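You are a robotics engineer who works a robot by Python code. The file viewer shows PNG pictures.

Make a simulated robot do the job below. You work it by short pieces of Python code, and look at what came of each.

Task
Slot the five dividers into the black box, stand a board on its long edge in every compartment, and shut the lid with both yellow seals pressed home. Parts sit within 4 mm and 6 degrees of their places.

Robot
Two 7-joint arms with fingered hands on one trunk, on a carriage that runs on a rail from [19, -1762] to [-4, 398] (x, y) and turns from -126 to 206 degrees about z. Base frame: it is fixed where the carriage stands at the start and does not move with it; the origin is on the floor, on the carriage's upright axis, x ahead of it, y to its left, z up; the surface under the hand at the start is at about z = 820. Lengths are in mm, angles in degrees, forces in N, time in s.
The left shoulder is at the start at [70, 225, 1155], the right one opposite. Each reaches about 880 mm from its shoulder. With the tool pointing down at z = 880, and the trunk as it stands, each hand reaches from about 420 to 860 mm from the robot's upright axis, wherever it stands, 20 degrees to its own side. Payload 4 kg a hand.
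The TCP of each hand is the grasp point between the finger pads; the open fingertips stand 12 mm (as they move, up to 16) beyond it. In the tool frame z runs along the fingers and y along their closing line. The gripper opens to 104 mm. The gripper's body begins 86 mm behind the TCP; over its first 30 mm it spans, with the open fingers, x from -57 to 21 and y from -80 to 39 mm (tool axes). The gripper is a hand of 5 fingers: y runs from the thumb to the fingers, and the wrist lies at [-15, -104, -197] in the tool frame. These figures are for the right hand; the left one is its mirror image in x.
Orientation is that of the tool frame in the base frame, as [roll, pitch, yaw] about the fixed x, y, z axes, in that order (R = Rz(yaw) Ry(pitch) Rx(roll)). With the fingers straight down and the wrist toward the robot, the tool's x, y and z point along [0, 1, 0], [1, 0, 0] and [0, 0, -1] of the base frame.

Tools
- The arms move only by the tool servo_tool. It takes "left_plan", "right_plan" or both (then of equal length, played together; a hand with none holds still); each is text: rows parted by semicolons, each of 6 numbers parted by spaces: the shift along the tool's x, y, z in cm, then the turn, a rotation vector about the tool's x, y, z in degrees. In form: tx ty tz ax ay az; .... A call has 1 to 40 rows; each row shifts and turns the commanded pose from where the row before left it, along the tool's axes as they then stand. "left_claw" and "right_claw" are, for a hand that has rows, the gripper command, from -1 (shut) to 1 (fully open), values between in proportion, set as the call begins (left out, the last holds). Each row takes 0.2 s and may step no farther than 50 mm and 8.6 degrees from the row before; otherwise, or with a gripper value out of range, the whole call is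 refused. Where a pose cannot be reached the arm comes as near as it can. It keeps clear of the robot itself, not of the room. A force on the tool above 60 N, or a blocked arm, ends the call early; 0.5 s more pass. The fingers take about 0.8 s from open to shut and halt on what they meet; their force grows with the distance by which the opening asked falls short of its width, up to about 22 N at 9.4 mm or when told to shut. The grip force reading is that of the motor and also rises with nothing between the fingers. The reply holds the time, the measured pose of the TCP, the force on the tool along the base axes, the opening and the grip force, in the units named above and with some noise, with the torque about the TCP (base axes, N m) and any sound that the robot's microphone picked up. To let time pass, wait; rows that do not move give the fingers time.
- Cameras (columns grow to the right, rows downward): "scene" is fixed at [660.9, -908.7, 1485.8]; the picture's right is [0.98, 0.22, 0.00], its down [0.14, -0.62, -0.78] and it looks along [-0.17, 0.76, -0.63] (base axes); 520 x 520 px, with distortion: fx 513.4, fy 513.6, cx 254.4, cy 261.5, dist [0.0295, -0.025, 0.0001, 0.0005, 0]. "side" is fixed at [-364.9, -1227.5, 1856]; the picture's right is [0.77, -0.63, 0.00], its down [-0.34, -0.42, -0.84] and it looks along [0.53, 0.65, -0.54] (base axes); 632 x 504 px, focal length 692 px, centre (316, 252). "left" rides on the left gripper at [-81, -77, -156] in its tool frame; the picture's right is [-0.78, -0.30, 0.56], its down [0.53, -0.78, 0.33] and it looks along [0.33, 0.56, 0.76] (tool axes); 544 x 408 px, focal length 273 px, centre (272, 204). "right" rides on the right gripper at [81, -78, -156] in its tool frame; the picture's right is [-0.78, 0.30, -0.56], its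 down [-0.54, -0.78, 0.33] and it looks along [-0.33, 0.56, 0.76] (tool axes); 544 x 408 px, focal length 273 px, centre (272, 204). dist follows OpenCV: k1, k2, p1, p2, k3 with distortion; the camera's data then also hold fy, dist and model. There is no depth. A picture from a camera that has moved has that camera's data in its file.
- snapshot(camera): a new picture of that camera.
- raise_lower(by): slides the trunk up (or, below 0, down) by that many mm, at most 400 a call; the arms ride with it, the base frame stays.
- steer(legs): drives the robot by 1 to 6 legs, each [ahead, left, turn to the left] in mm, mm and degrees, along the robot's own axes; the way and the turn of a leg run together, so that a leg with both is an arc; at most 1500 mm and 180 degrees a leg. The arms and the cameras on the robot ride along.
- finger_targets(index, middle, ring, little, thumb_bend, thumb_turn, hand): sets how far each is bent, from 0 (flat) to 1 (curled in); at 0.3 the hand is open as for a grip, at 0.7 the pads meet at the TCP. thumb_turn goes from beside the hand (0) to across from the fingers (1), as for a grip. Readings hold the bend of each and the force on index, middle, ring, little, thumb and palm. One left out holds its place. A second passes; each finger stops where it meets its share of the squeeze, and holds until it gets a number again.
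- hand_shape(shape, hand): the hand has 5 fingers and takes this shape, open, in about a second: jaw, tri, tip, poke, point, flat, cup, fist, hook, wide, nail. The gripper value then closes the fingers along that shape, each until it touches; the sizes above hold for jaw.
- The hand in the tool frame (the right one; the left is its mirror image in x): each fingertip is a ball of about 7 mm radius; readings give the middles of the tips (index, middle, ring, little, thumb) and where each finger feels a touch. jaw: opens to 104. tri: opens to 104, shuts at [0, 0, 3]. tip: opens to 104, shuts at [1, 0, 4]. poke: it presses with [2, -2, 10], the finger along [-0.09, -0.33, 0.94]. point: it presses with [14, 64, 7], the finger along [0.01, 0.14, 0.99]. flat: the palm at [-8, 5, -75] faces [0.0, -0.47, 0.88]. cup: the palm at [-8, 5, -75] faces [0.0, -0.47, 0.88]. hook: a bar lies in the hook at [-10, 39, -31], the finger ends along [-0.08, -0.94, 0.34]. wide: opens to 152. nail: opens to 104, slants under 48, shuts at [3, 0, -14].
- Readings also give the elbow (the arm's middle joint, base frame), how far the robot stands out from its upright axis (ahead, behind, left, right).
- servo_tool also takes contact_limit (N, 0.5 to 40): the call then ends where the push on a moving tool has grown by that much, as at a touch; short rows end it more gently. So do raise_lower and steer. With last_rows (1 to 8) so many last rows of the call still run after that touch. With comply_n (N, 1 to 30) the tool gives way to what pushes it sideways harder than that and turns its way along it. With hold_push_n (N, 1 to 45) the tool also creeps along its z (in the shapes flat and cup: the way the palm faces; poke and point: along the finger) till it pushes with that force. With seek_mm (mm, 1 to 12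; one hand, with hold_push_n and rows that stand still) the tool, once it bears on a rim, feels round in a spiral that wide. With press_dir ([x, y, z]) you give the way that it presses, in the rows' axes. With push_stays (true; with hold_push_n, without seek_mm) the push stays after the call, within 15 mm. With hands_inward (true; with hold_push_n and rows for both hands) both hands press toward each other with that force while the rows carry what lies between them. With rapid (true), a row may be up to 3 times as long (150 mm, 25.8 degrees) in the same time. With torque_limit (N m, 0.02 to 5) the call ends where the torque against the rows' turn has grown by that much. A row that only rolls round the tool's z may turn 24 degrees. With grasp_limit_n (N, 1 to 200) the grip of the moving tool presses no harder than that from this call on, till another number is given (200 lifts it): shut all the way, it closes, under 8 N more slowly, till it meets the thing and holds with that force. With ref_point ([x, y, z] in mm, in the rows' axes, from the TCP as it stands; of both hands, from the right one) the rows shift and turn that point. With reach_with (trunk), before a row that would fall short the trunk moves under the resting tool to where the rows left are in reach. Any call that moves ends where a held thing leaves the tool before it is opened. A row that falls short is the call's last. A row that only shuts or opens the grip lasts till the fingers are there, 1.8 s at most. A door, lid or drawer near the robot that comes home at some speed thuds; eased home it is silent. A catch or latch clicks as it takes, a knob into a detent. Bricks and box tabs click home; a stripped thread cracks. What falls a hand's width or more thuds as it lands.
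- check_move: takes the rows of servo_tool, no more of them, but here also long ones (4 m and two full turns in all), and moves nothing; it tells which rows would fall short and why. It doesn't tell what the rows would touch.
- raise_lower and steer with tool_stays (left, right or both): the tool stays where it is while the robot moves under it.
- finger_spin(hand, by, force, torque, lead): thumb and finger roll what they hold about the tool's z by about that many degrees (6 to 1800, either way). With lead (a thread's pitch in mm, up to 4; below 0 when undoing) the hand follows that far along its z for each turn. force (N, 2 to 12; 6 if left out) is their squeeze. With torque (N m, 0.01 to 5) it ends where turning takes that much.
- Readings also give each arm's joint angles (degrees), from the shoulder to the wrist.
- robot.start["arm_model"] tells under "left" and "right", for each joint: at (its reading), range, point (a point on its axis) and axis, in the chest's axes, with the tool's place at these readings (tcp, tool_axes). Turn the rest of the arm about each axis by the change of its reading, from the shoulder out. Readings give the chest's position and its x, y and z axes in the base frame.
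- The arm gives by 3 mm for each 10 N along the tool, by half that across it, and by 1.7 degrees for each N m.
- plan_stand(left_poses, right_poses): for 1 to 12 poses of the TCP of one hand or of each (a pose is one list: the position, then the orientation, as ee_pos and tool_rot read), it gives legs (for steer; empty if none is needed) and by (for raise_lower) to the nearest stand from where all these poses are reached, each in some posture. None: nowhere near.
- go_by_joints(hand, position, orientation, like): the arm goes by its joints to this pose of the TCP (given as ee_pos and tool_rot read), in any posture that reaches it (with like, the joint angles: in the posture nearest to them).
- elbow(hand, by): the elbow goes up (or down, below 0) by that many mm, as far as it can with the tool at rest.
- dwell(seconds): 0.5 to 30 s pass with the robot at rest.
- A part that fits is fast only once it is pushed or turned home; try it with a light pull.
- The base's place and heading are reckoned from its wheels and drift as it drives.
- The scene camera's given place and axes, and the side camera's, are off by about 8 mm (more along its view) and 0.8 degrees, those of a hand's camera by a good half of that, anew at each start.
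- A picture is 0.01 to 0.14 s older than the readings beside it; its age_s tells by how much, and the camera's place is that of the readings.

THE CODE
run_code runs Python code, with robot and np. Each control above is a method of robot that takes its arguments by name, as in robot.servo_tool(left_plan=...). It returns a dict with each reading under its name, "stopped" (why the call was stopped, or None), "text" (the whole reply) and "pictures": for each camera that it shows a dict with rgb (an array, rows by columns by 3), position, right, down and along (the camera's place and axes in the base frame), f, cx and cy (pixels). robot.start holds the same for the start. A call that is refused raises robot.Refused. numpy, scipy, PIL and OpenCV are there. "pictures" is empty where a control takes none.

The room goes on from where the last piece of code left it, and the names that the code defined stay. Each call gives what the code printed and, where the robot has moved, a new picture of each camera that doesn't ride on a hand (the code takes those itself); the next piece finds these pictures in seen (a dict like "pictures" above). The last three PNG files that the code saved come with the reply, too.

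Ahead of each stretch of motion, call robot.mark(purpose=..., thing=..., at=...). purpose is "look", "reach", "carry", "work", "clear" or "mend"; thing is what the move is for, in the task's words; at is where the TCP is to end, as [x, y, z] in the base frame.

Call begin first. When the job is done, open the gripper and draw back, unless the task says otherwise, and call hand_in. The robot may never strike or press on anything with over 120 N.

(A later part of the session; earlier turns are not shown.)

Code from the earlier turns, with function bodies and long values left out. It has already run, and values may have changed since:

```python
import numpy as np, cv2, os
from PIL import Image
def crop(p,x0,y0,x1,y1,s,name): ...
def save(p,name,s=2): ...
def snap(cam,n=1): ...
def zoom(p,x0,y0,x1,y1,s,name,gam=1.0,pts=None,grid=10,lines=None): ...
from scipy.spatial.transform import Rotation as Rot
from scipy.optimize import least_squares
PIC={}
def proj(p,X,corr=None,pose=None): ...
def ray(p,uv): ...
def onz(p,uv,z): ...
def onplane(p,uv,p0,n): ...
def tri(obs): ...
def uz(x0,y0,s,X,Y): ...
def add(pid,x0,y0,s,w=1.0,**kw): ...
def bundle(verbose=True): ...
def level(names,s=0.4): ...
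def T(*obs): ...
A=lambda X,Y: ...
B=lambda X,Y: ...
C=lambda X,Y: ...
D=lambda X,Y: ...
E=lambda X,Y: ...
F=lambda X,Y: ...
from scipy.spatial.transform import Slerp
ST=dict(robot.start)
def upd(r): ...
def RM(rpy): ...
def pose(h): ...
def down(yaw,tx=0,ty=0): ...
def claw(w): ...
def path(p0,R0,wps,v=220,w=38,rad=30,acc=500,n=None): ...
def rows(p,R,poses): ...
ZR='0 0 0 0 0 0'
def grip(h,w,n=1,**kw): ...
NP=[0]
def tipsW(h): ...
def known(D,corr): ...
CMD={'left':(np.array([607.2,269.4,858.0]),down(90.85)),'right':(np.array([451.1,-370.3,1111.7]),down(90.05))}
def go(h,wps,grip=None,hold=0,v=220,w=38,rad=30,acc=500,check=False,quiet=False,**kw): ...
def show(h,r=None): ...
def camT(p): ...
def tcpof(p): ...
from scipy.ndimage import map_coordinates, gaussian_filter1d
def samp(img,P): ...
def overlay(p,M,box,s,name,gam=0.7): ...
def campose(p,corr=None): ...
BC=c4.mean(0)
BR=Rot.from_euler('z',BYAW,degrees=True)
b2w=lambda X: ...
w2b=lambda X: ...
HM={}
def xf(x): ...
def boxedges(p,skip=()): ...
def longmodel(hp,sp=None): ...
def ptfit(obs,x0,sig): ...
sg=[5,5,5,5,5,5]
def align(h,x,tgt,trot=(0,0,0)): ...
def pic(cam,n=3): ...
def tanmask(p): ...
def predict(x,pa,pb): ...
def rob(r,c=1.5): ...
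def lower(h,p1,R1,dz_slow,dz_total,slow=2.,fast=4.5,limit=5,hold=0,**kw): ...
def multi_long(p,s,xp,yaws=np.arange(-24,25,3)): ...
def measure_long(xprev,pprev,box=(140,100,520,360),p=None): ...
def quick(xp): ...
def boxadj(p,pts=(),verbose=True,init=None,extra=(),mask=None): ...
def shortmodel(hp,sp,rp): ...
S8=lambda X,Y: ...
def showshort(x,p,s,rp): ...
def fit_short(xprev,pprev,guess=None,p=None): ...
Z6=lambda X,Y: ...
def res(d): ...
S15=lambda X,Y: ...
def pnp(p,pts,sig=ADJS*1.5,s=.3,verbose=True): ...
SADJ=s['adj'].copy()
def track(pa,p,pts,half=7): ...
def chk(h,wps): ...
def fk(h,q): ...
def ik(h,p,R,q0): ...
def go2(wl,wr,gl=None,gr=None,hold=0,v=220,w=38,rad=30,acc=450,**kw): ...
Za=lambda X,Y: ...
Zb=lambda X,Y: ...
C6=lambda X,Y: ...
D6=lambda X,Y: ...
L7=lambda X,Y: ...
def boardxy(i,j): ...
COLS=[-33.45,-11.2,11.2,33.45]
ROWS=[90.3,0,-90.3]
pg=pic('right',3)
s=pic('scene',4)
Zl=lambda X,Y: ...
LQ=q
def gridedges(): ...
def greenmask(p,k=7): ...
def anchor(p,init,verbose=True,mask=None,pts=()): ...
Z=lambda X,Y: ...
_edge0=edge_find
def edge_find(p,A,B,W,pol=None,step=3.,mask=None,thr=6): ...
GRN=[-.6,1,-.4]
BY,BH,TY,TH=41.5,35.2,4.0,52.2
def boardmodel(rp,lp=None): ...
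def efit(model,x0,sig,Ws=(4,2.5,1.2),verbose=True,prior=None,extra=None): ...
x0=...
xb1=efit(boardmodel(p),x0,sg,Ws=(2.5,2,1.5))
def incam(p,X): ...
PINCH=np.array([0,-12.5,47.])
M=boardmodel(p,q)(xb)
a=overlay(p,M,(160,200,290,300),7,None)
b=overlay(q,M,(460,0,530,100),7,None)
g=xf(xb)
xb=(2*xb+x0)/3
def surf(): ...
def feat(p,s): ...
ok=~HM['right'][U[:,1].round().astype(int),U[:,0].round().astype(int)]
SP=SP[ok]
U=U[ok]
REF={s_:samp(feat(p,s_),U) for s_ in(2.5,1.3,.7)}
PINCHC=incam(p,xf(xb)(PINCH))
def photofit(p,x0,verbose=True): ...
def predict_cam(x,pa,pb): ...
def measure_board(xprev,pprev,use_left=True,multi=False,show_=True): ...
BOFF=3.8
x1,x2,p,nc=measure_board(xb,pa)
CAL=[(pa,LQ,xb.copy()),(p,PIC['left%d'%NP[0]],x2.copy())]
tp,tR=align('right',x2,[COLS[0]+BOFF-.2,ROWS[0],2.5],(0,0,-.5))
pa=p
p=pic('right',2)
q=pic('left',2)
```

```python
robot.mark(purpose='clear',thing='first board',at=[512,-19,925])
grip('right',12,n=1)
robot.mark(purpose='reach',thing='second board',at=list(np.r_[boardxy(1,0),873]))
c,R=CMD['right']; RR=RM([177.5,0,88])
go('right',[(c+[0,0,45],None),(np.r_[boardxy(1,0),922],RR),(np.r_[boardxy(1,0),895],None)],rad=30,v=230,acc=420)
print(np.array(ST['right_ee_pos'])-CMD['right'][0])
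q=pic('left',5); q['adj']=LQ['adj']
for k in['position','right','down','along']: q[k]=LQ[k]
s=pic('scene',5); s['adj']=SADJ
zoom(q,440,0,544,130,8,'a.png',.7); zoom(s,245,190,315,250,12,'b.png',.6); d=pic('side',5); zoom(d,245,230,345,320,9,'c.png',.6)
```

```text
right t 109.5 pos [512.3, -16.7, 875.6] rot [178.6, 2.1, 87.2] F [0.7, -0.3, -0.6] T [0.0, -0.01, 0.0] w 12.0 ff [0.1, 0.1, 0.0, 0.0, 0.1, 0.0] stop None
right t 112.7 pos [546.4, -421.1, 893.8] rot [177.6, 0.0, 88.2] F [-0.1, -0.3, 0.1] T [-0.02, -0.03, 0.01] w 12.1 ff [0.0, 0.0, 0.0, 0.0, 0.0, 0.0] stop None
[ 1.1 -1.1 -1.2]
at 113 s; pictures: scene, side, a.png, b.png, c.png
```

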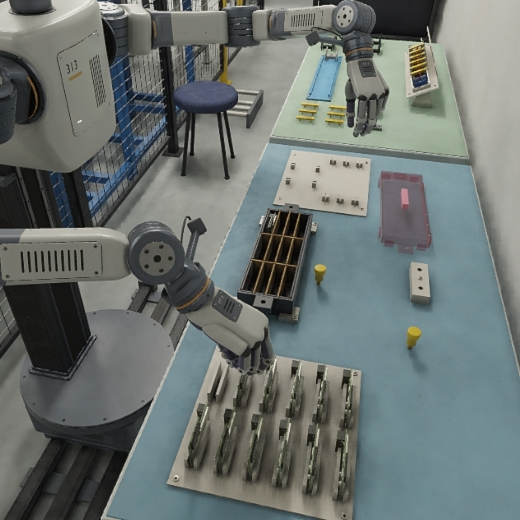

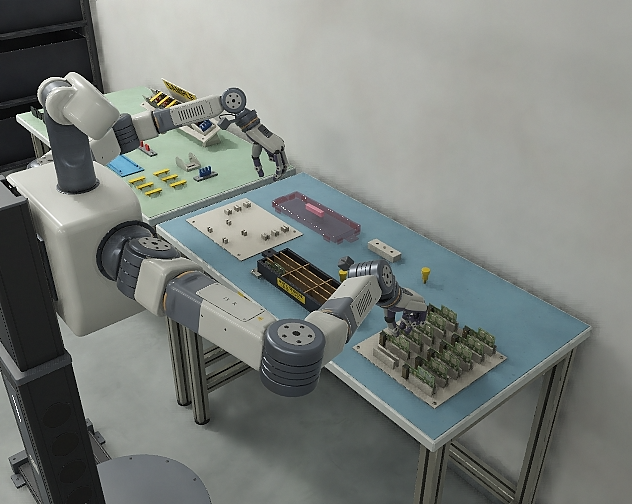

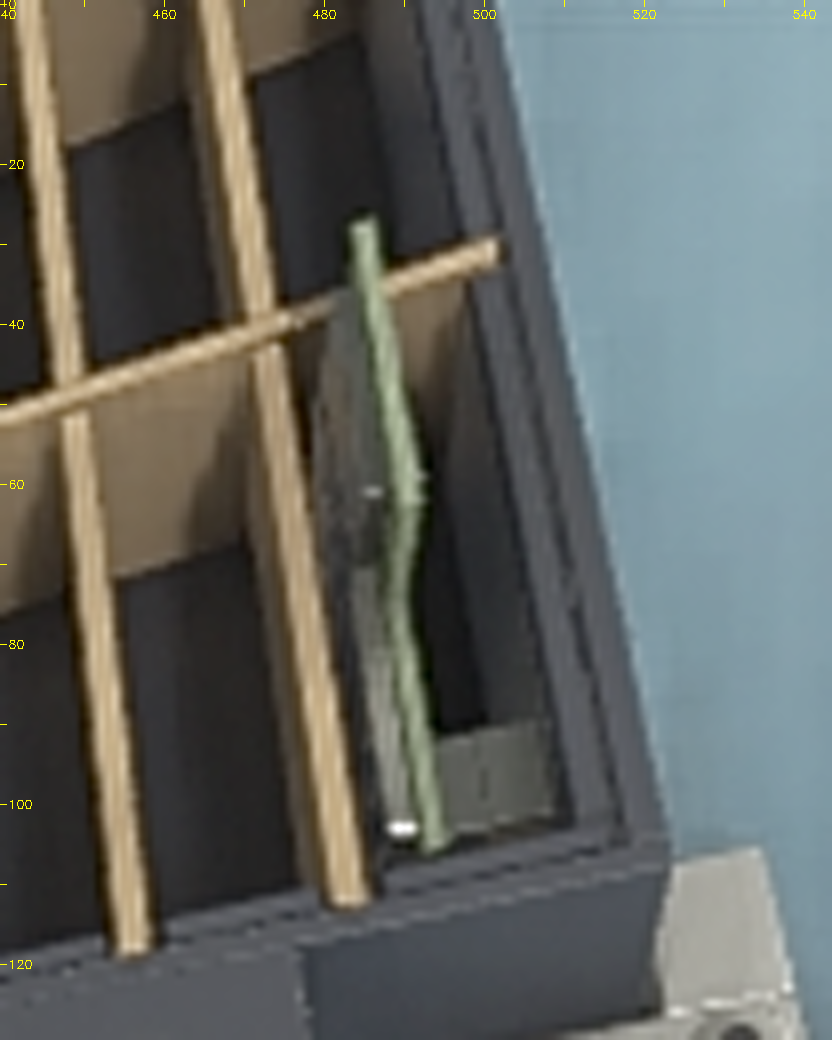

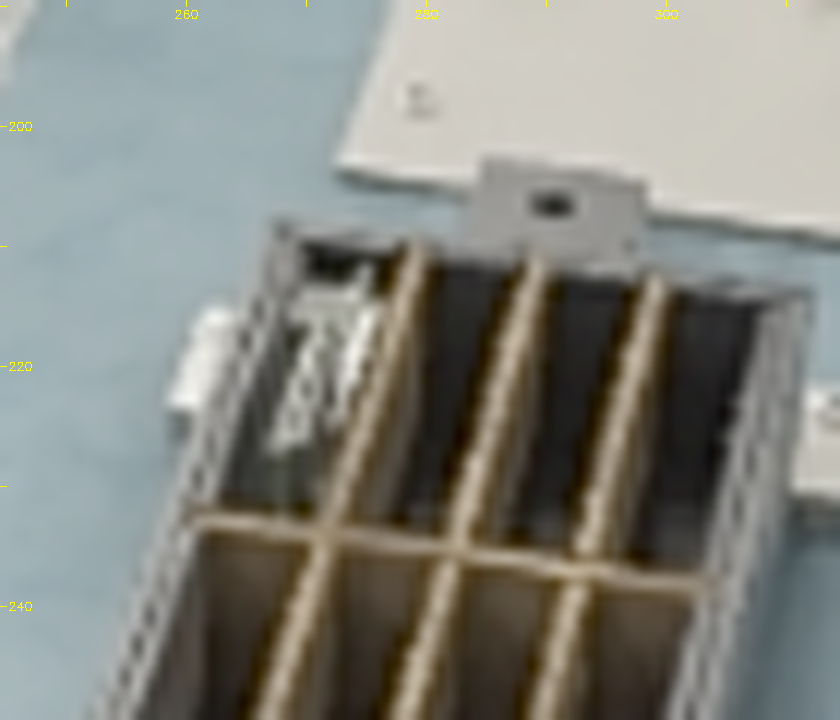

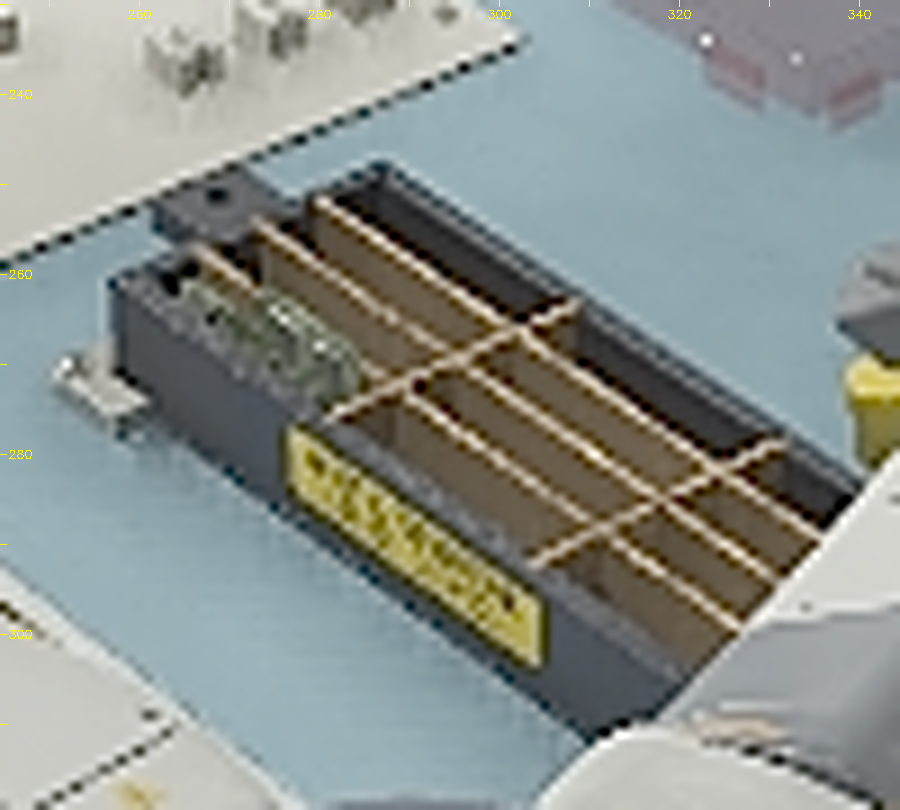

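```python
Z8=lambda X,Y:uz(440,0,8,X,Y)
print(w2b(onz(q,Z8(435,850),BC[2]-2.3)),w2b(onz(q,Z8(400,625),BC[2]-2.3)),w2b(onz(q,Z8(412,492),BC[2]+14.7)),w2b(onz(q,Z8(363,220),BC[2]+14.7)),'conn',w2b(onz(q,Z8(560,815),BC[2]-4.5)),w2b(onz(q,Z8(548,718),BC[2]-4.5)),'back',w2b(onz(q,Z8(388,828),BC[2]-4.5)))
# right-only edge model with extra connector edges; offsets calibrated from the two-camera poses
BE=[([0,BY,3],[0,BY,BH-1.5],'r',1),([0,BY-1.5,BH],[0,TY+3,BH],'r',1),([0,TY,BH+2],[0,TY,TH-1.5],'r',.7),([0,TY-1.5,TH],[0,-8,TH],'r',.7),
    ([-.8,-2,0],[-.8,20,0],GRN,.7),([-11.2,25,29],[-11.2,25,4],None,.6),([-11.2,26,2],[-11.2,38,2],None,.8),([-11.2,38,33],[-11.2,26,33],None,.4),([-11.2,39,4],[-11.2,39,30],None,.4)]
def bmodel(rp,lp=None):
    def f(x):
        g=xf(x); M=[(rp,g(A),g(B),pol,None if i==3 else HM['right'],w) for i,(A,B,pol,w) in enumerate(BE)]
        if lp is not None: M+=boardmodel(rp,lp)(x)[7:]
        return M
    return f
for rp_,lp_,x_ in CAL:
    efit(bmodel(rp_,lp_),x_,[.01]*6,Ws=(2.2,)); 
    x2_=efit(bmodel(rp_,lp_),x_,sg,Ws=(2.2,1.8)); x1_=efit(bmodel(rp_),x2_,[3,3,3,3,3,3],Ws=(2.2,1.8),verbose=False,extra=lambda x:(incam(rp_,xf(x)(PINCH))-PINCHC)/1.2); print(np.round(x2_,2).tolist(),np.round(x1_,2).tolist(),'\n')
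a=overlay(rp_,bmodel(rp_)(x2_),(160,210,290,280),9,'a.png')
```

```text
[-30.8 132.   -2.3] [-31.1  97.6  -2.3] [-32.3  92.1  14.7] [-32.1  47.3  14.7] conn [-42.9 129.6  -4.5] [-43.5 115.5  -4.5] back [-27.  125.8  -4.5]
edges [(7, 0.17, 0.17), (16, -0.41, 0.55), (2, -0.09, 0.19), (5, 0.93, 0.93), (6, 0.02, 0.43), (5, 1.06, 1.06), (5, -0.35, 0.35), (6, 2.11, 2.11), (5, -1.37, 1.41), (8, -0.07, 0.11), (9, -0.04, 0.08), (4, -0.13, 0.13), (5, -0.47, 0.47)]
sd [0.01, 0.01, 0.01, 0.01, 0.01, 0.01]
edges [(7, 0.14, 0.17), (16, -0.23, 0.37), (2, -0.2, 0.2), (5, 1.06, 1.06), (9, -0.18, 0.2), (5, 1.1, 1.1), (5, -0.28, 0.29), 0, (5, -1.4, 1.43), (8, -0.04, 0.25), (9, 0.11, 0.13), (4, 0.08, 0.11), (6, -0.17, 0.21)]
sd [0.2, 0.22, 0.28, 0.49, 0.23, 0.24]
[-28.97, 91.76, 12.2, 1.79, -1.4, -2.54] [-28.94, 91.37, 11.57, 1.38, -1.31, -3.43] 

edges [(6, 0.17, 0.3), (16, -0.23, 0.31), (2, -0.13, 0.13), (5, 1.01, 1.01), (6, 0.57, 0.9), (5, 0.98, 0.98), (5, -0.82, 0.82), (3, 1.95, 1.95), (4, -1.83, 1.83), (7, 0.14, 0.24), (9, -0.05, 0.06), (4, 0.19, 0.19), (6, -0.06, 0.07)]
sd [0.01, 0.01, 0.01, 0.01, 0.01, 0.01]
edges [(7, 0.1, 0.34), (16, -0.27, 0.39), (2, -0.21, 0.21), (5, 1.02, 1.02), (8, -0.15, 0.31), (5, 1.15, 1.15), (5, -0.36, 0.36), (2, 1.22, 1.22), (4, -1.26, 1.26), (7, -0.07, 0.18), (9, -0.03, 0.07), (4, 0.23, 0.23), (6, 0.01, 0.07)]
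sd [0.2, 0.24, 0.28, 0.53, 0.24, 0.24]
[-29.97, 90.59, 3.5, 0.71, -0.29, 0.84] [-30.06, 90.52, 3.37, 0.65, -0.02, 0.74]
at 113 s; pictures: a.png
```

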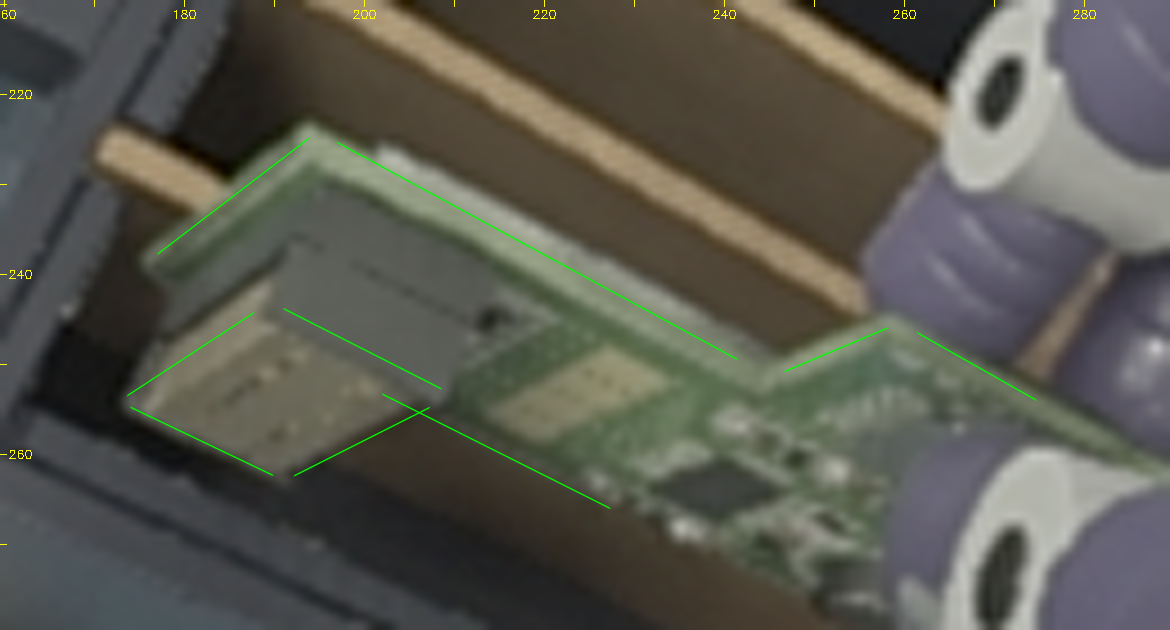

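```python
BE=[([0,BY,3],[0,BY,BH-1.5],'r',1),([0,BY-1.5,BH+.3],[0,TY+3,BH+.3],'r',1),([0,TY,BH+2],[0,TY,TH-2.5],'r',.7),([0,TY-1.5,TH-1.3],[0,-8,TH-1.3],'r',.7),
    ([-.8,-2,0],[-.8,20,0],GRN,.7),([-11.4,24.3,29],[-11.4,24.3,4],None,.6),([-11.4,26,2],[-11.4,38,2],None,.8)]
BOFF=3.9; GOOD=(pa,x2.copy())
def leftpic(n=3):
    q=pic('left',n); q['adj']=LQ['adj']
    for k in['position','right','down','along']: q[k]=LQ[k]
    return q
def measure_board(xprev,pprev,use_left,multi=False,name='a.png'):
    p=pic('right',3); mad=anchor(p,pprev['adj'])
    xp=predict_cam(xprev,pprev,p); best=photofit(p,xp,False)
    if multi and best[1]<.86 or best[1]<.7:
        for dy in(-5,5):
            for dr in(-4,4):
                a=xp[3:]+[0,dr,dy]; x_=np.r_[w2b(xf(xp)(PINCH))-Rot.from_euler('xyz',a,degrees=True).apply(PINCH),a]
                c=photofit(p,x_,False)
                if c[1]>best[1]: best=c
    ex=lambda x:(incam(p,xf(x)(PINCH))-PINCHC)/1.5
    x=efit(bmodel(p),best[0],[3]*6,Ws=(2.5,2.2,1.6),verbose=False,extra=ex); n1=[len(r) for r in efit.res]; m1=np.median(np.abs(np.concatenate(efit.res)))
    print('photo',np.round(best[0],1).tolist(),'ncc %.2f'%best[1],'edge',np.round(x,1).tolist(),n1,'mad %.2f'%m1); q=None
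    if use_left:
        q=leftpic(); x2=efit(bmodel(p,q),x,[2]*6,Ws=(2.5,2,1.6),verbose=False,extra=ex); print('two  ',np.round(x2,1).tolist(),[len(r) for r in efit.res[7:]]); x=x2
    M=bmodel(p,q)(x); a=overlay(p,M,(150,190,290,300),5,None)
    if q is not None: a=np.hstack([a,overlay(q,M,(400,0,530,110),5,None)])
    Image.fromarray(a).save(name)
    ok=best[1]>.7 and m1<.45 and sum(n1)>30 and mad<.35
    return x,p,ok
def pick_board(i,j,col,row,R=None):
    R=RR if R is None else R
    off=np.clip(np.array(ST['right_ee_pos'])-CMD['right'][0],-3,3)*.7
    go('right',[(np.r_[boardxy(i,j),873.3]-off,R)],v=80,acc=250,grip=15,quiet=True); print('at',np.array(ST['right_ee_pos'])-np.r_[boardxy(i,j),873.3],ST['right_finger forces'])
    upd(robot.servo_tool(right_plan=ZR,right_claw=-1,grasp_limit_n=10)); show('right')
    assert 1.5<ST['right_grip_width']<7 and ST['right_finger forces'][4]>2
    t=b2w([COLS[col]+BOFF,ROWS[row]-12.5,12]); robot.mark(purpose='carry',thing='board',at=list(t))
    c,_=CMD['right']; t=t+[1.5,1,0]-[1,0,0]
    go('right',[([c[0],c[1],938],None),(np.r_[t[:2],938],RP),(np.r_[t[:2],921],None)],rad=22,v=220,acc=380,hold=1)
RP=RM([178,1.5,87.5])
def set_board(col,row,use_left):
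    global GOOD,XB,PB
    x,p,ok=measure_board(GOOD[1],GOOD[0],use_left,True,'a.png'); XB,PB=x,p
    if not ok: print('CHECK 1'); return False
    return set2(col,row,use_left)
def set2(col,row,use_left):
    global GOOD,XB,PB
    x,p=XB,PB; tg=np.array([COLS[col]+BOFF,ROWS[row]])
    def err(x):
        g=lambda q:w2b(xf(x)(q)); return np.r_[g([0,32,0])[0]-tg[0],g([0,-38,0])[0]-tg[0]+.6,g([0,0,0])[1]-tg[1]],min(g([0,BY,0])[2],g([0,-BY,0])[2])
    for k in range(3):
        tp,tR=align('right',x,[tg[0]-.3,tg[1],3.2],(0,0,-.5))
        go('right',[(tp,tR)],v=25,w=6,acc=120,hold=1,quiet=True)
        x,p,ok=measure_board(x,p,use_left,False,'b.png'); XB,PB=x,p; e,zmin=err(x); print('err',e,'z',round(zmin,1))
        if not ok: print('CHECK 2'); return False
        if abs(e[0])<1.8 and -4<e[1]<2 and abs(e[2])<2.2: break
    else: print('CHECK 3'); return False
    GOOD=(p,x.copy())
    tp,tR=align('right',x,[tg[0]-.3,tg[1],x[2]-1],(0,0,-.5))
    # take out only part of the small remainder: the arm lags on its way down anyway
    c,R=CMD['right']; tp=c+(tp-c)*[.8,.8,1]; tR=Slerp([0,1],Rot.concatenate([R,tR]))([.7])[0]
    dz=min(x[2]-1+37.5-1.0, ST['right_ee_pos'][2]-1-875.3)
    r=lower('right',tp,tR,8,dz,slow=2,fast=4.6,limit=3.5)
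    return r['stopped'] is None
def next_board(i,j,R=None):
    R=RR if R is None else R
    c,_=CMD['right']; robot.mark(purpose='clear',thing='board',at=list(c+[0,0,45]))
    upd(robot.servo_tool(right_plan=ZR,right_claw=claw(11))); print('open',ST['right_finger forces'],ST['right_contact_force'])
    robot.mark(purpose='reach',thing='next board',at=list(np.r_[boardxy(i,j),873]))
    go('right',[(c+[0,0,45],None),(np.r_[boardxy(i,j),922],R),(np.r_[boardxy(i,j),895],None)],rad=30,v=230,acc=420)
def look(name='c.png'):
    q=leftpic(); s=pic('scene',4); a=zoom(q,390,0,544,140,5,None,.7); b=zoom(s,230,195,320,312,6,None,.6); Image.fromarray(np.hstack([a,b[:700]])).save(name)
pick_board(1,0,1,0)
ok=set_board(1,0,True); print(ok); look()
```

```text
at [-0.2  0.4 -0.4] [0.0, 0.0, 0.0, 0.0, 0.0, 0.0]
right t 114.8 pos [546.9, -419.2, 874.1] rot [177.4, 0.0, 88.0] F [1.9, 0.9, 0.7] T [0.05, -0.04, -0.02] w 0.0 ff [6.2, 3.9, 0.1, 0.0, 7.6, 0.0] stop None
Traceback (most recent call last):
  File "code74", line 70, in <module>
    pick_board(1,0,1,0)
    ~~~~~~~~~~^^^^^^^^^
  File "code74", line 33, in pick_board
    assert 1.5<ST['right_grip_width']<7 and ST['right_finger forces'][4]>2
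           ^^^^^^^^^^^^^^^^^^^^^^^^^^^^^^^^^^^^^^^^^^^^^^^^^^^^^^^^^^^^^^^
AssertionError
at 115 s; pictures: scene, side
```

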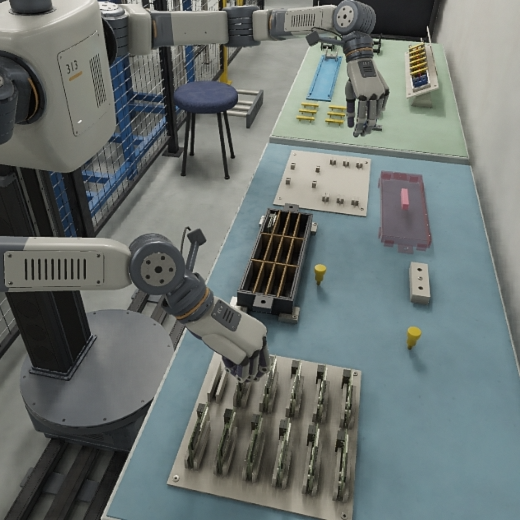

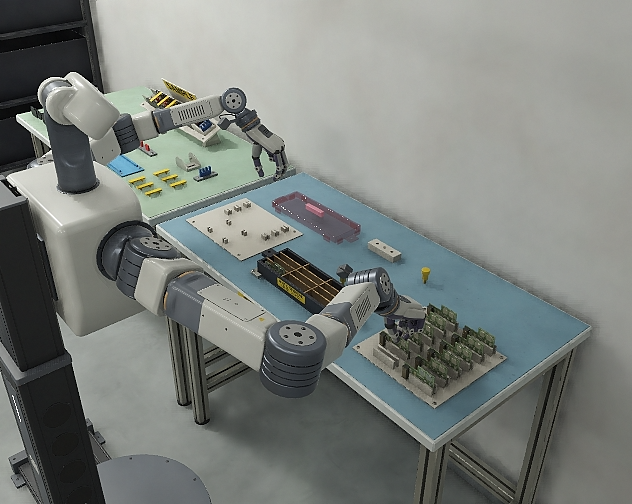

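```python
print(ST['right_fingertips'],ST.get('right_touch'))
p=pic('right',3); a=zoom(p,150,190,320,310,5,None,.7); b=zoom(pg,150,190,320,310,5,None,.7); Image.fromarray(np.vstack([a,b])).save('a.png')
```

```text
[[8.9, 8.1, 5.6], [-8.7, 9.7, 4.6], [-25.2, -7.4, -57.9], [-36.3, -8.8, -63.9], [0.2, -8.7, 2.8]] [[9.6, 2.6, 5.0], [-8.6, 4.2, 4.6], None, None, [0.4, -1.8, 3.9]]
at 115 s; pictures: a.png
```

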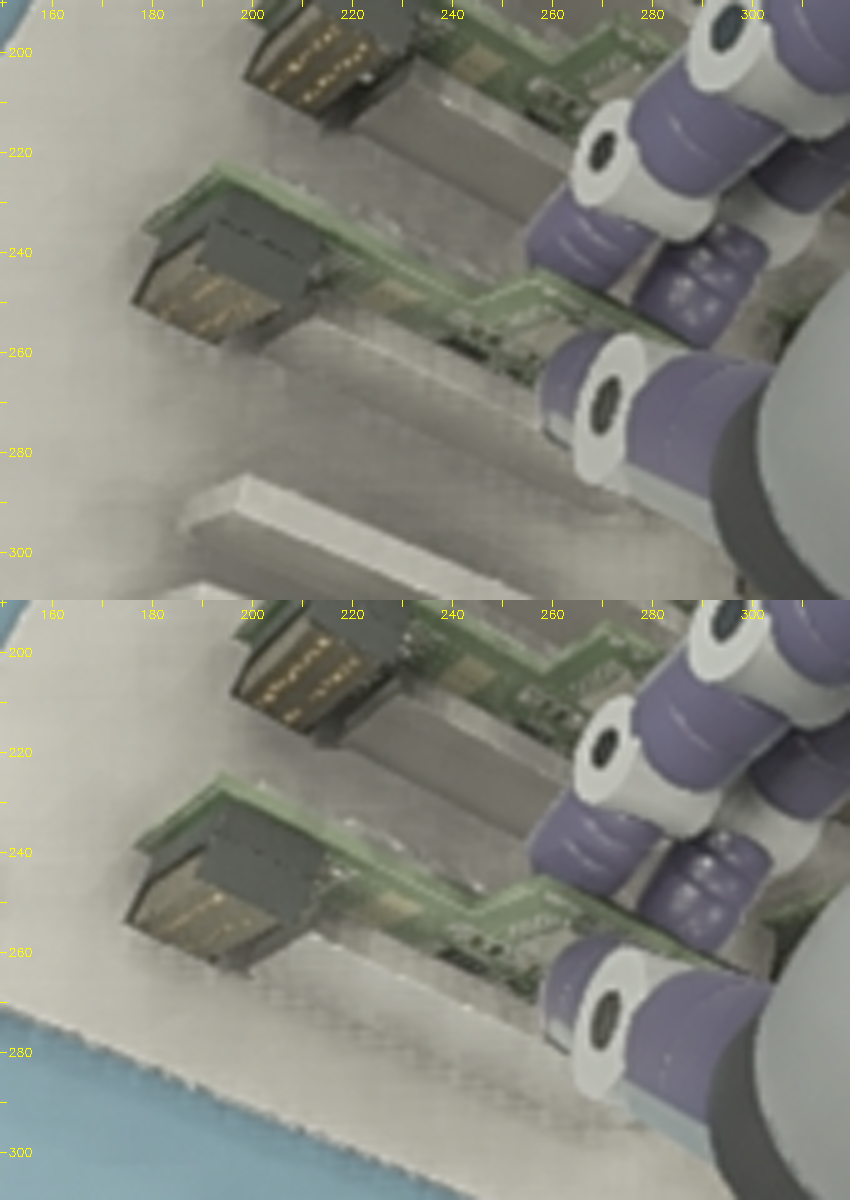

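```python
def carry_board(col,row):
    t=b2w([COLS[col]+BOFF,ROWS[row]-12.5,12]); robot.mark(purpose='carry',thing='board',at=list(t))
    c,_=CMD['right']; t=t+[.5,1,0]
    go('right',[([c[0],c[1],938],None),(np.r_[t[:2],938],RP),(np.r_[t[:2],921],None)],rad=22,v=220,acc=380,hold=1)
def pick_board(i,j,col,row,R=None):
    R=RR if R is None else R
    off=np.clip(np.array(ST['right_ee_pos'])-CMD['right'][0],-3,3)*.7
    go('right',[(np.r_[boardxy(i,j),873.3]-off,R)],v=80,acc=250,grip=15,quiet=True); print('at',np.array(ST['right_ee_pos'])-np.r_[boardxy(i,j),873.3],ST['right_finger forces'])
    upd(robot.servo_tool(right_plan=ZR,right_claw=-1,grasp_limit_n=10)); show('right')
    f=np.array(ST['right_fingertips']); gap=(f[0,1]+f[1,1])/2-f[4,1]; print('gap',gap)
    assert 14.5<gap<20.5 and min(ST['right_finger forces'][k] for k in(0,1,4))>.8
    carry_board(col,row)
carry_board(1,0)
ok=set_board(1,0,True); print(ok); look()
```

```text
right t 118.2 pos [533.0, -15.5, 918.4] rot [177.9, 1.4, 87.7] F [0.1, 0.2, -0.8] T [-0.01, 0.0, 0.02] w 0.0 ff [5.6, 4.4, 0.0, 0.0, 9.8, 0.1] stop None
adj [0.86, 4.82, 1.9, 0.36, -0.04, 0.45] n 207 mad 0.22 
photo [-8.3, 88.4, 8.3, -3.0, -2.4, 2.1] ncc 0.88 edge [-10.4, 89.6, 9.1, -1.3, 0.3, 2.7] [7, 16, 2, 5, 5, 1, 5] mad 0.34
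two   [-9.5, 89.0, 7.0, -1.4, 0.3, 2.3] [6, 9, 3, 6]
adj [0.09, 4.43, 2.14, 0.43, 0.07, 0.58] n 181 mad 0.16 
photo [-5.7, 89.6, 6.0, -1.8, -2.8, -1.6] ncc 0.89 edge [-7.3, 89.9, 6.5, -1.1, -0.4, -1.6] [6, 17, 2, 5, 7, 3, 5] mad 0.29
two   [-6.8, 90.0, 5.1, -0.5, -0.1, -1.3] [6, 9, 3, 6]
err [ 1.3  0.3 -0.3] z 4.7
right t 122.2 pos [534.7, -17.5, 873.3] rot [177.9, -0.5, 85.2] F [-0.1, -0.2, -0.1] T [0.0, 0.01, -0.01] w 0.0 ff [5.9, 4.1, 0.0, 0.1, 10.0, 0.1] stop None
True
at 122 s; pictures: scene, side, a.png, b.png, c.png
```

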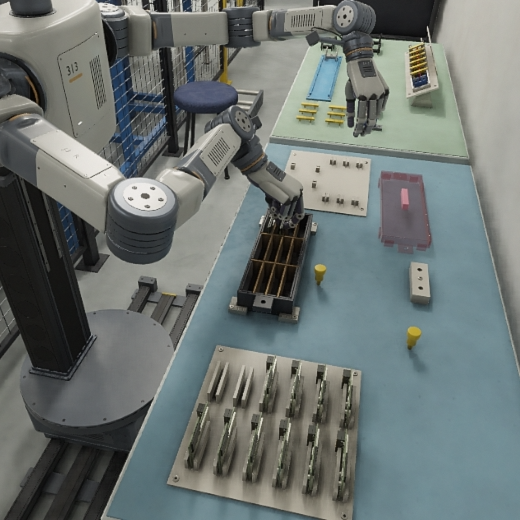

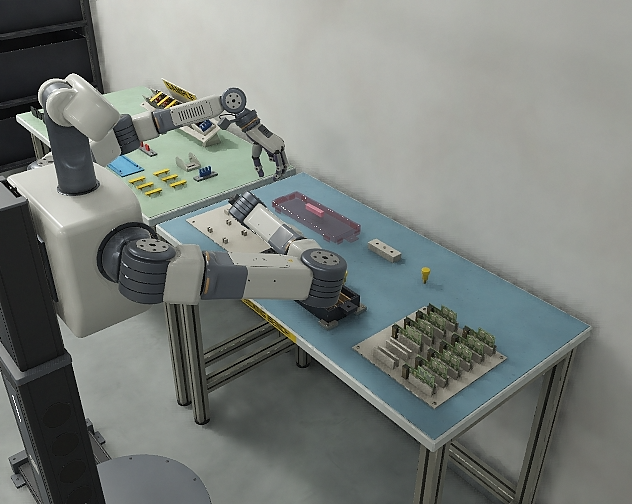

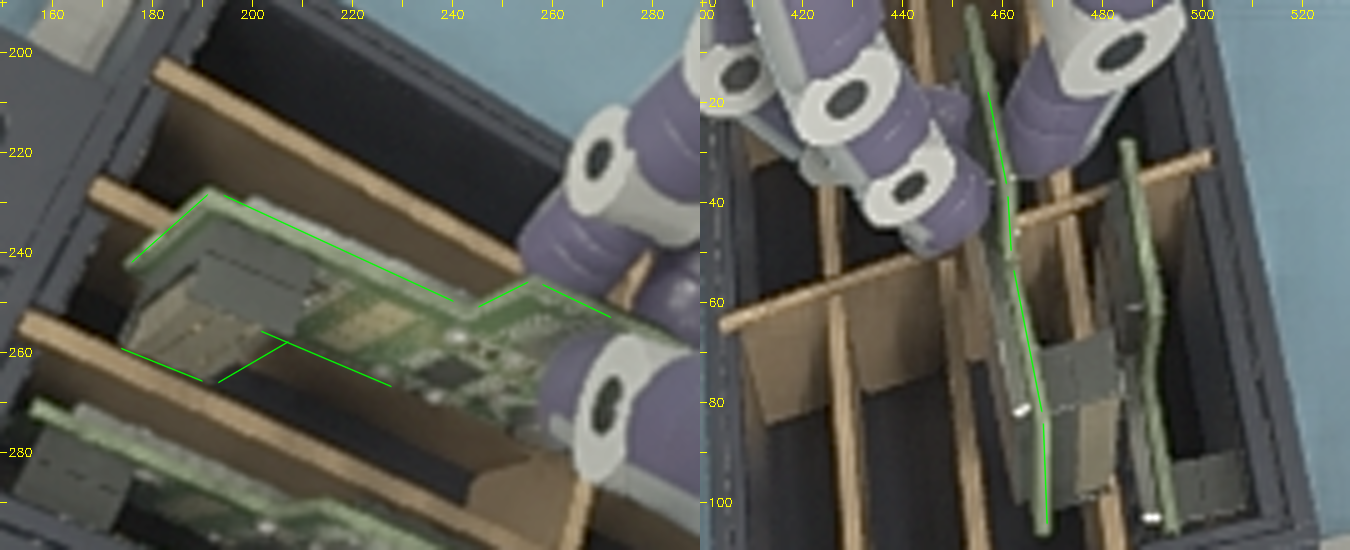

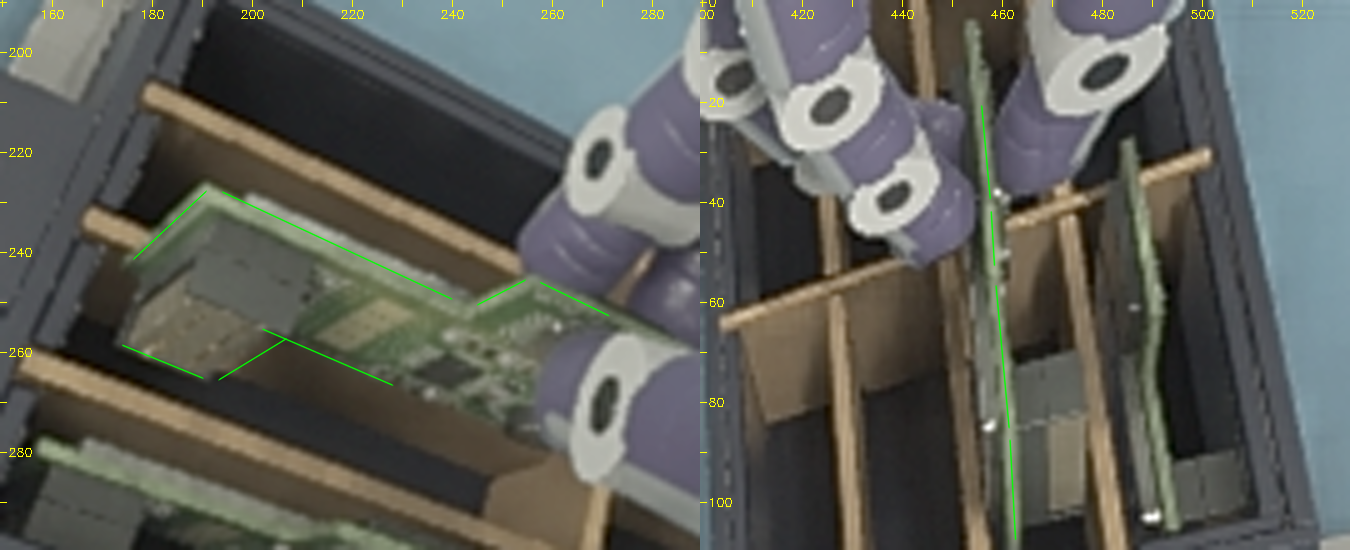

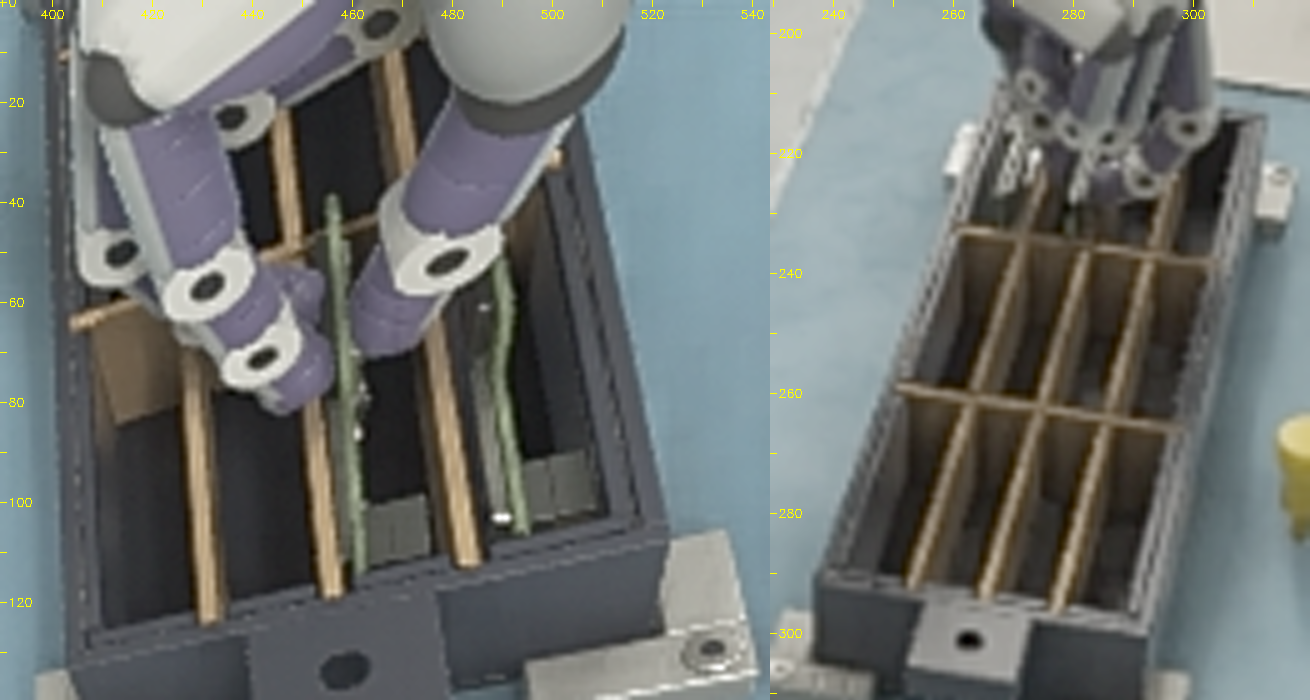

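```python
def lower(h,p1,R1,dz_slow,dz_total,slow=2.,fast=4.5,limit=5,hold=0,drift=(0,0),**kw):
    p,R=CMD[h]; ps=[(np.array(p1,float),R1)]; d=0
    while d<dz_total-1e-6:
        d=min(dz_total,d+(slow if d<dz_slow else fast)); u=max(0,(d-dz_slow)/(dz_total-dz_slow+1e-6)); ps.append((p1+np.array([drift[0]*u,drift[1]*u,-d]),R1))
    r=upd(robot.servo_tool(**{h+'_plan':'; '.join(rows(p,R,ps)+[ZR]*hold)},contact_limit=limit,**kw))
    CMD[h]=ps[-1] if r['stopped'] is None else pose(h)
    show(h,r); return r
def set2(col,row,use_left):
    global GOOD,XB,PB
    x,p=XB,PB; tg=np.array([COLS[col]+BOFF,ROWS[row]])
    def err(x):
        g=lambda q:w2b(xf(x)(q)); return np.r_[g([0,32,0])[0]-tg[0],g([0,-38,0])[0]-tg[0]+.6,g([0,0,0])[1]-tg[1]],min(g([0,BY,0])[2],g([0,-BY,0])[2])
    zb=0 if use_left else 1.2
    for k in range(3):
        tp,tR=align('right',x,[tg[0]-.4,tg[1],3.2+zb],(0,0,-.4))
        go('right',[(tp,tR)],v=25,w=6,acc=120,hold=1,quiet=True)
        x,p,ok=measure_board(x,p,use_left,False,'b.png'); XB,PB=x,p; e,zmin=err(x); print('err',e,'z',round(zmin,1))
        if not ok: print('CHECK 2'); return False
        if abs(e[0])<1.8 and -4<e[1]<2 and abs(e[2])<2.2: break
    else: print('CHECK 3'); return False
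    GOOD=(p,x.copy())
    tp,tR=align('right',x,[tg[0]-.4,tg[1],x[2]-1],(0,0,-.4))
    c,R=CMD['right']; tp=c+(tp-c)*[.8,.8,1]; tR=Slerp([0,1],Rot.concatenate([R,tR]))([.7])[0]
    dz=min(x[2]-zb-1+37.5-1.0, ST['right_ee_pos'][2]-1-875.5)
    r=lower('right',tp,tR,8,dz,slow=2,fast=4.6,limit=3.5,drift=(-.7,0))
    return r['stopped'] is None
RP=RM([178,0.5,86.8])
next_board(2,0); look('d.png')
pick_board(2,0,2,0)
ok=set_board(2,0,True); print(ok); look()
```

```text
open [0.0, 0.0, 0.0, 0.0, 0.4, 0.0] [0.5, 0.2, -0.2]
right t 126.8 pos [587.8, -419.1, 896.3] rot [177.5, -0.3, 88.2] F [0.3, 0.2, 0.9] T [0.04, -0.02, -0.01] w 10.3 ff [0.0, 0.0, 0.1, 0.0, 0.0, 0.0] stop None
at [ 0.7 -0.5 -0.9] [0.0, 0.0, 0.0, 0.0, 0.1, 0.1]
right t 129.2 pos [586.0, -419.8, 872.9] rot [177.4, -0.4, 88.2] F [-0.8, -0.6, 0.5] T [0.01, 0.01, 0.0] w 0.0 ff [4.0, 5.3, 0.0, 0.1, 8.8, 0.0] stop None
gap 15.5
right t 132.4 pos [556.5, -18.3, 919.2] rot [177.9, 0.4, 86.9] F [0.6, 0.4, -0.6] T [-0.04, 0.07, -0.01] w 0.0 ff [4.8, 5.8, 0.0, 0.0, 10.6, 0.0] stop None
adj [-0.36, 4.82, 3.14, 0.48, -0.03, 0.46] n 282 mad 0.21 
photo [17.2, 92.6, 9.3, 1.3, -1.8, -3.3] ncc 0.93 edge [17.1, 92.5, 9.4, 1.5, -1.3, -3.1] [6, 16, 2, 5, 7, 1, 5] mad 0.16
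two   [17.1, 92.5, 9.5, 1.3, -1.5, -3.2] [6, 8, 3, 5]
adj [-0.06, 4.17, 2.28, 0.53, 0.13, 0.48] n 289 mad 0.22 
photo [15.4, 88.9, 4.1, -1.3, -1.6, -1.1] ncc 0.89 edge [14.1, 89.2, 4.4, -0.1, 0.7, -0.4] [7, 16, 1, 5, 7, 1, 5] mad 0.19
two   [14.1, 89.1, 4.4, -0.5, 0.7, -0.8] [6, 9, 3, 5]
err [-0.6 -0.9 -1.2] z 4.0
right t 135.4 pos [557.6, -18.7, 905.7] rot [179.0, 1.6, 89.7] F [0.5, -0.2, 0.7] T [-0.01, 0.01, 0.03] w 0.0 ff [4.3, 6.0, 0.0, 0.0, 10.4, 0.1] stop stopped in row 7 (right hand): the force on the tool changed by as much as was asked; the commanded pose now lies on the row's line, as far along as the tool got
   > stopped in row 7 (right hand): the force on the tool changed by as much as was asked; the commanded pose now lies on the row's line, as far along as the tool got
False
at 136 s; pictures: scene, side, a.png, b.png, c.png
```

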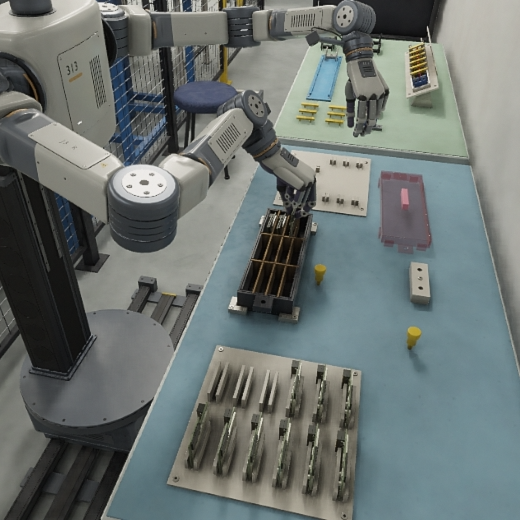

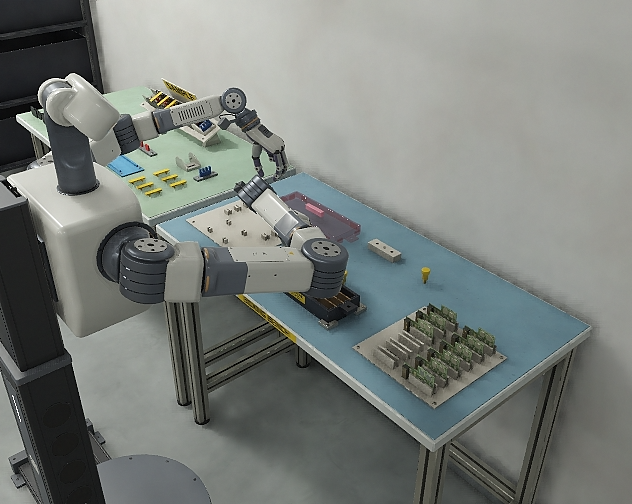

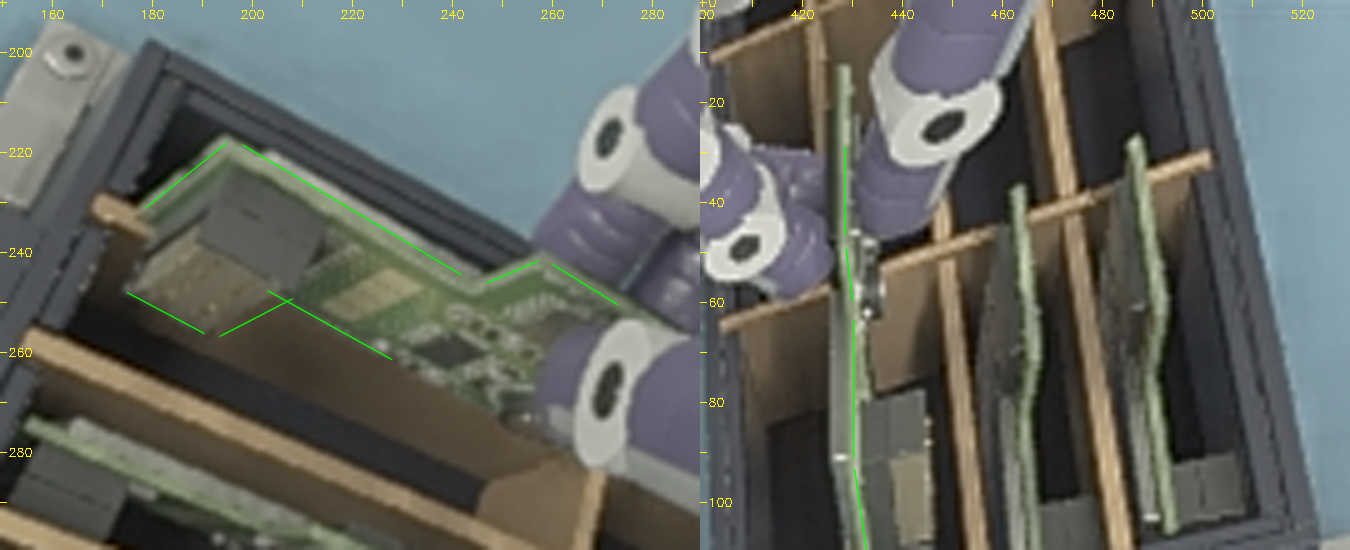

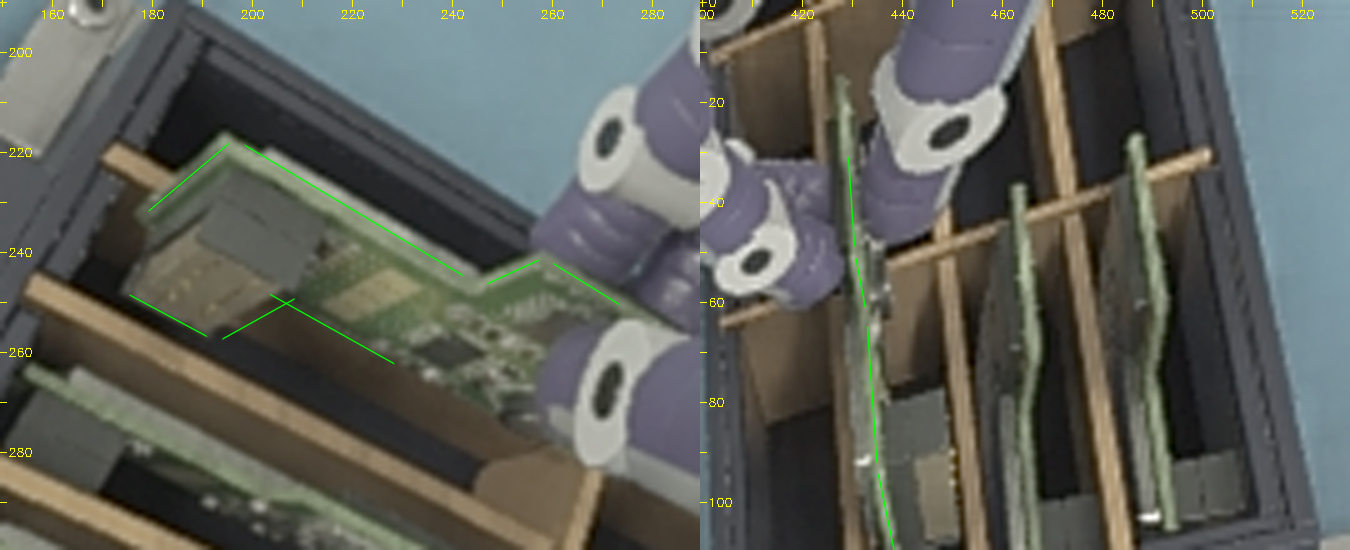

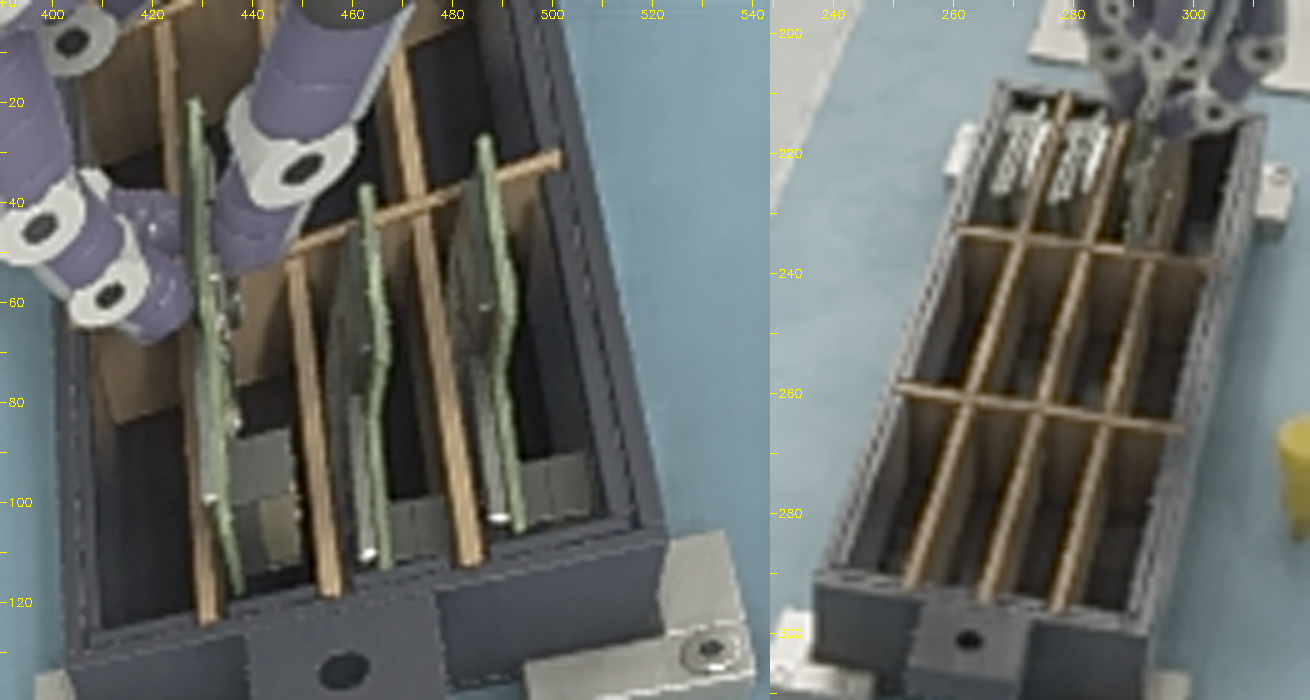

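```python
x,p,ok=measure_board(XB,PB,True,True,'a.png'); XB,PB=x,p
for nm,q_ in[('+y bottom',[0,BY,0]),('-y bottom',[0,-BY,0]),('conn',[-11.8,32,2]),('shield +y',[3.8,35,4]),('shield -y',[3.8,-35,4])]: print(nm,w2b(xf(x)(q_)))
q=leftpic(5); zoom(q,410,10,480,130,9,'b.png',.6)
```

```text
adj [0.55, 4.21, 2.15, 0.58, 0.0, 0.44] n 287 mad 0.20 
photo [17.8, 84.0, -5.1, -7.4, -4.0, -2.0] ncc 0.82 edge [17.3, 83.9, -3.9, -7.7, -1.9, -0.6] [5, 16, 2, 5, 7, 0, 5] mad 0.24
two   [17.1, 83.8, -4.0, -7.8, -1.8, -1.1] [4, 9, 2, 6]
+y bottom [ 18.1 124.9  -9.6]
-y bottom [16.1 42.7  1.6]
conn [  6.  116.   -6.7]
shield +y [ 21.6 119.   -4.6]
shield -y [20.  49.6  4.8]
at 136 s; pictures: a.png, b.png
```

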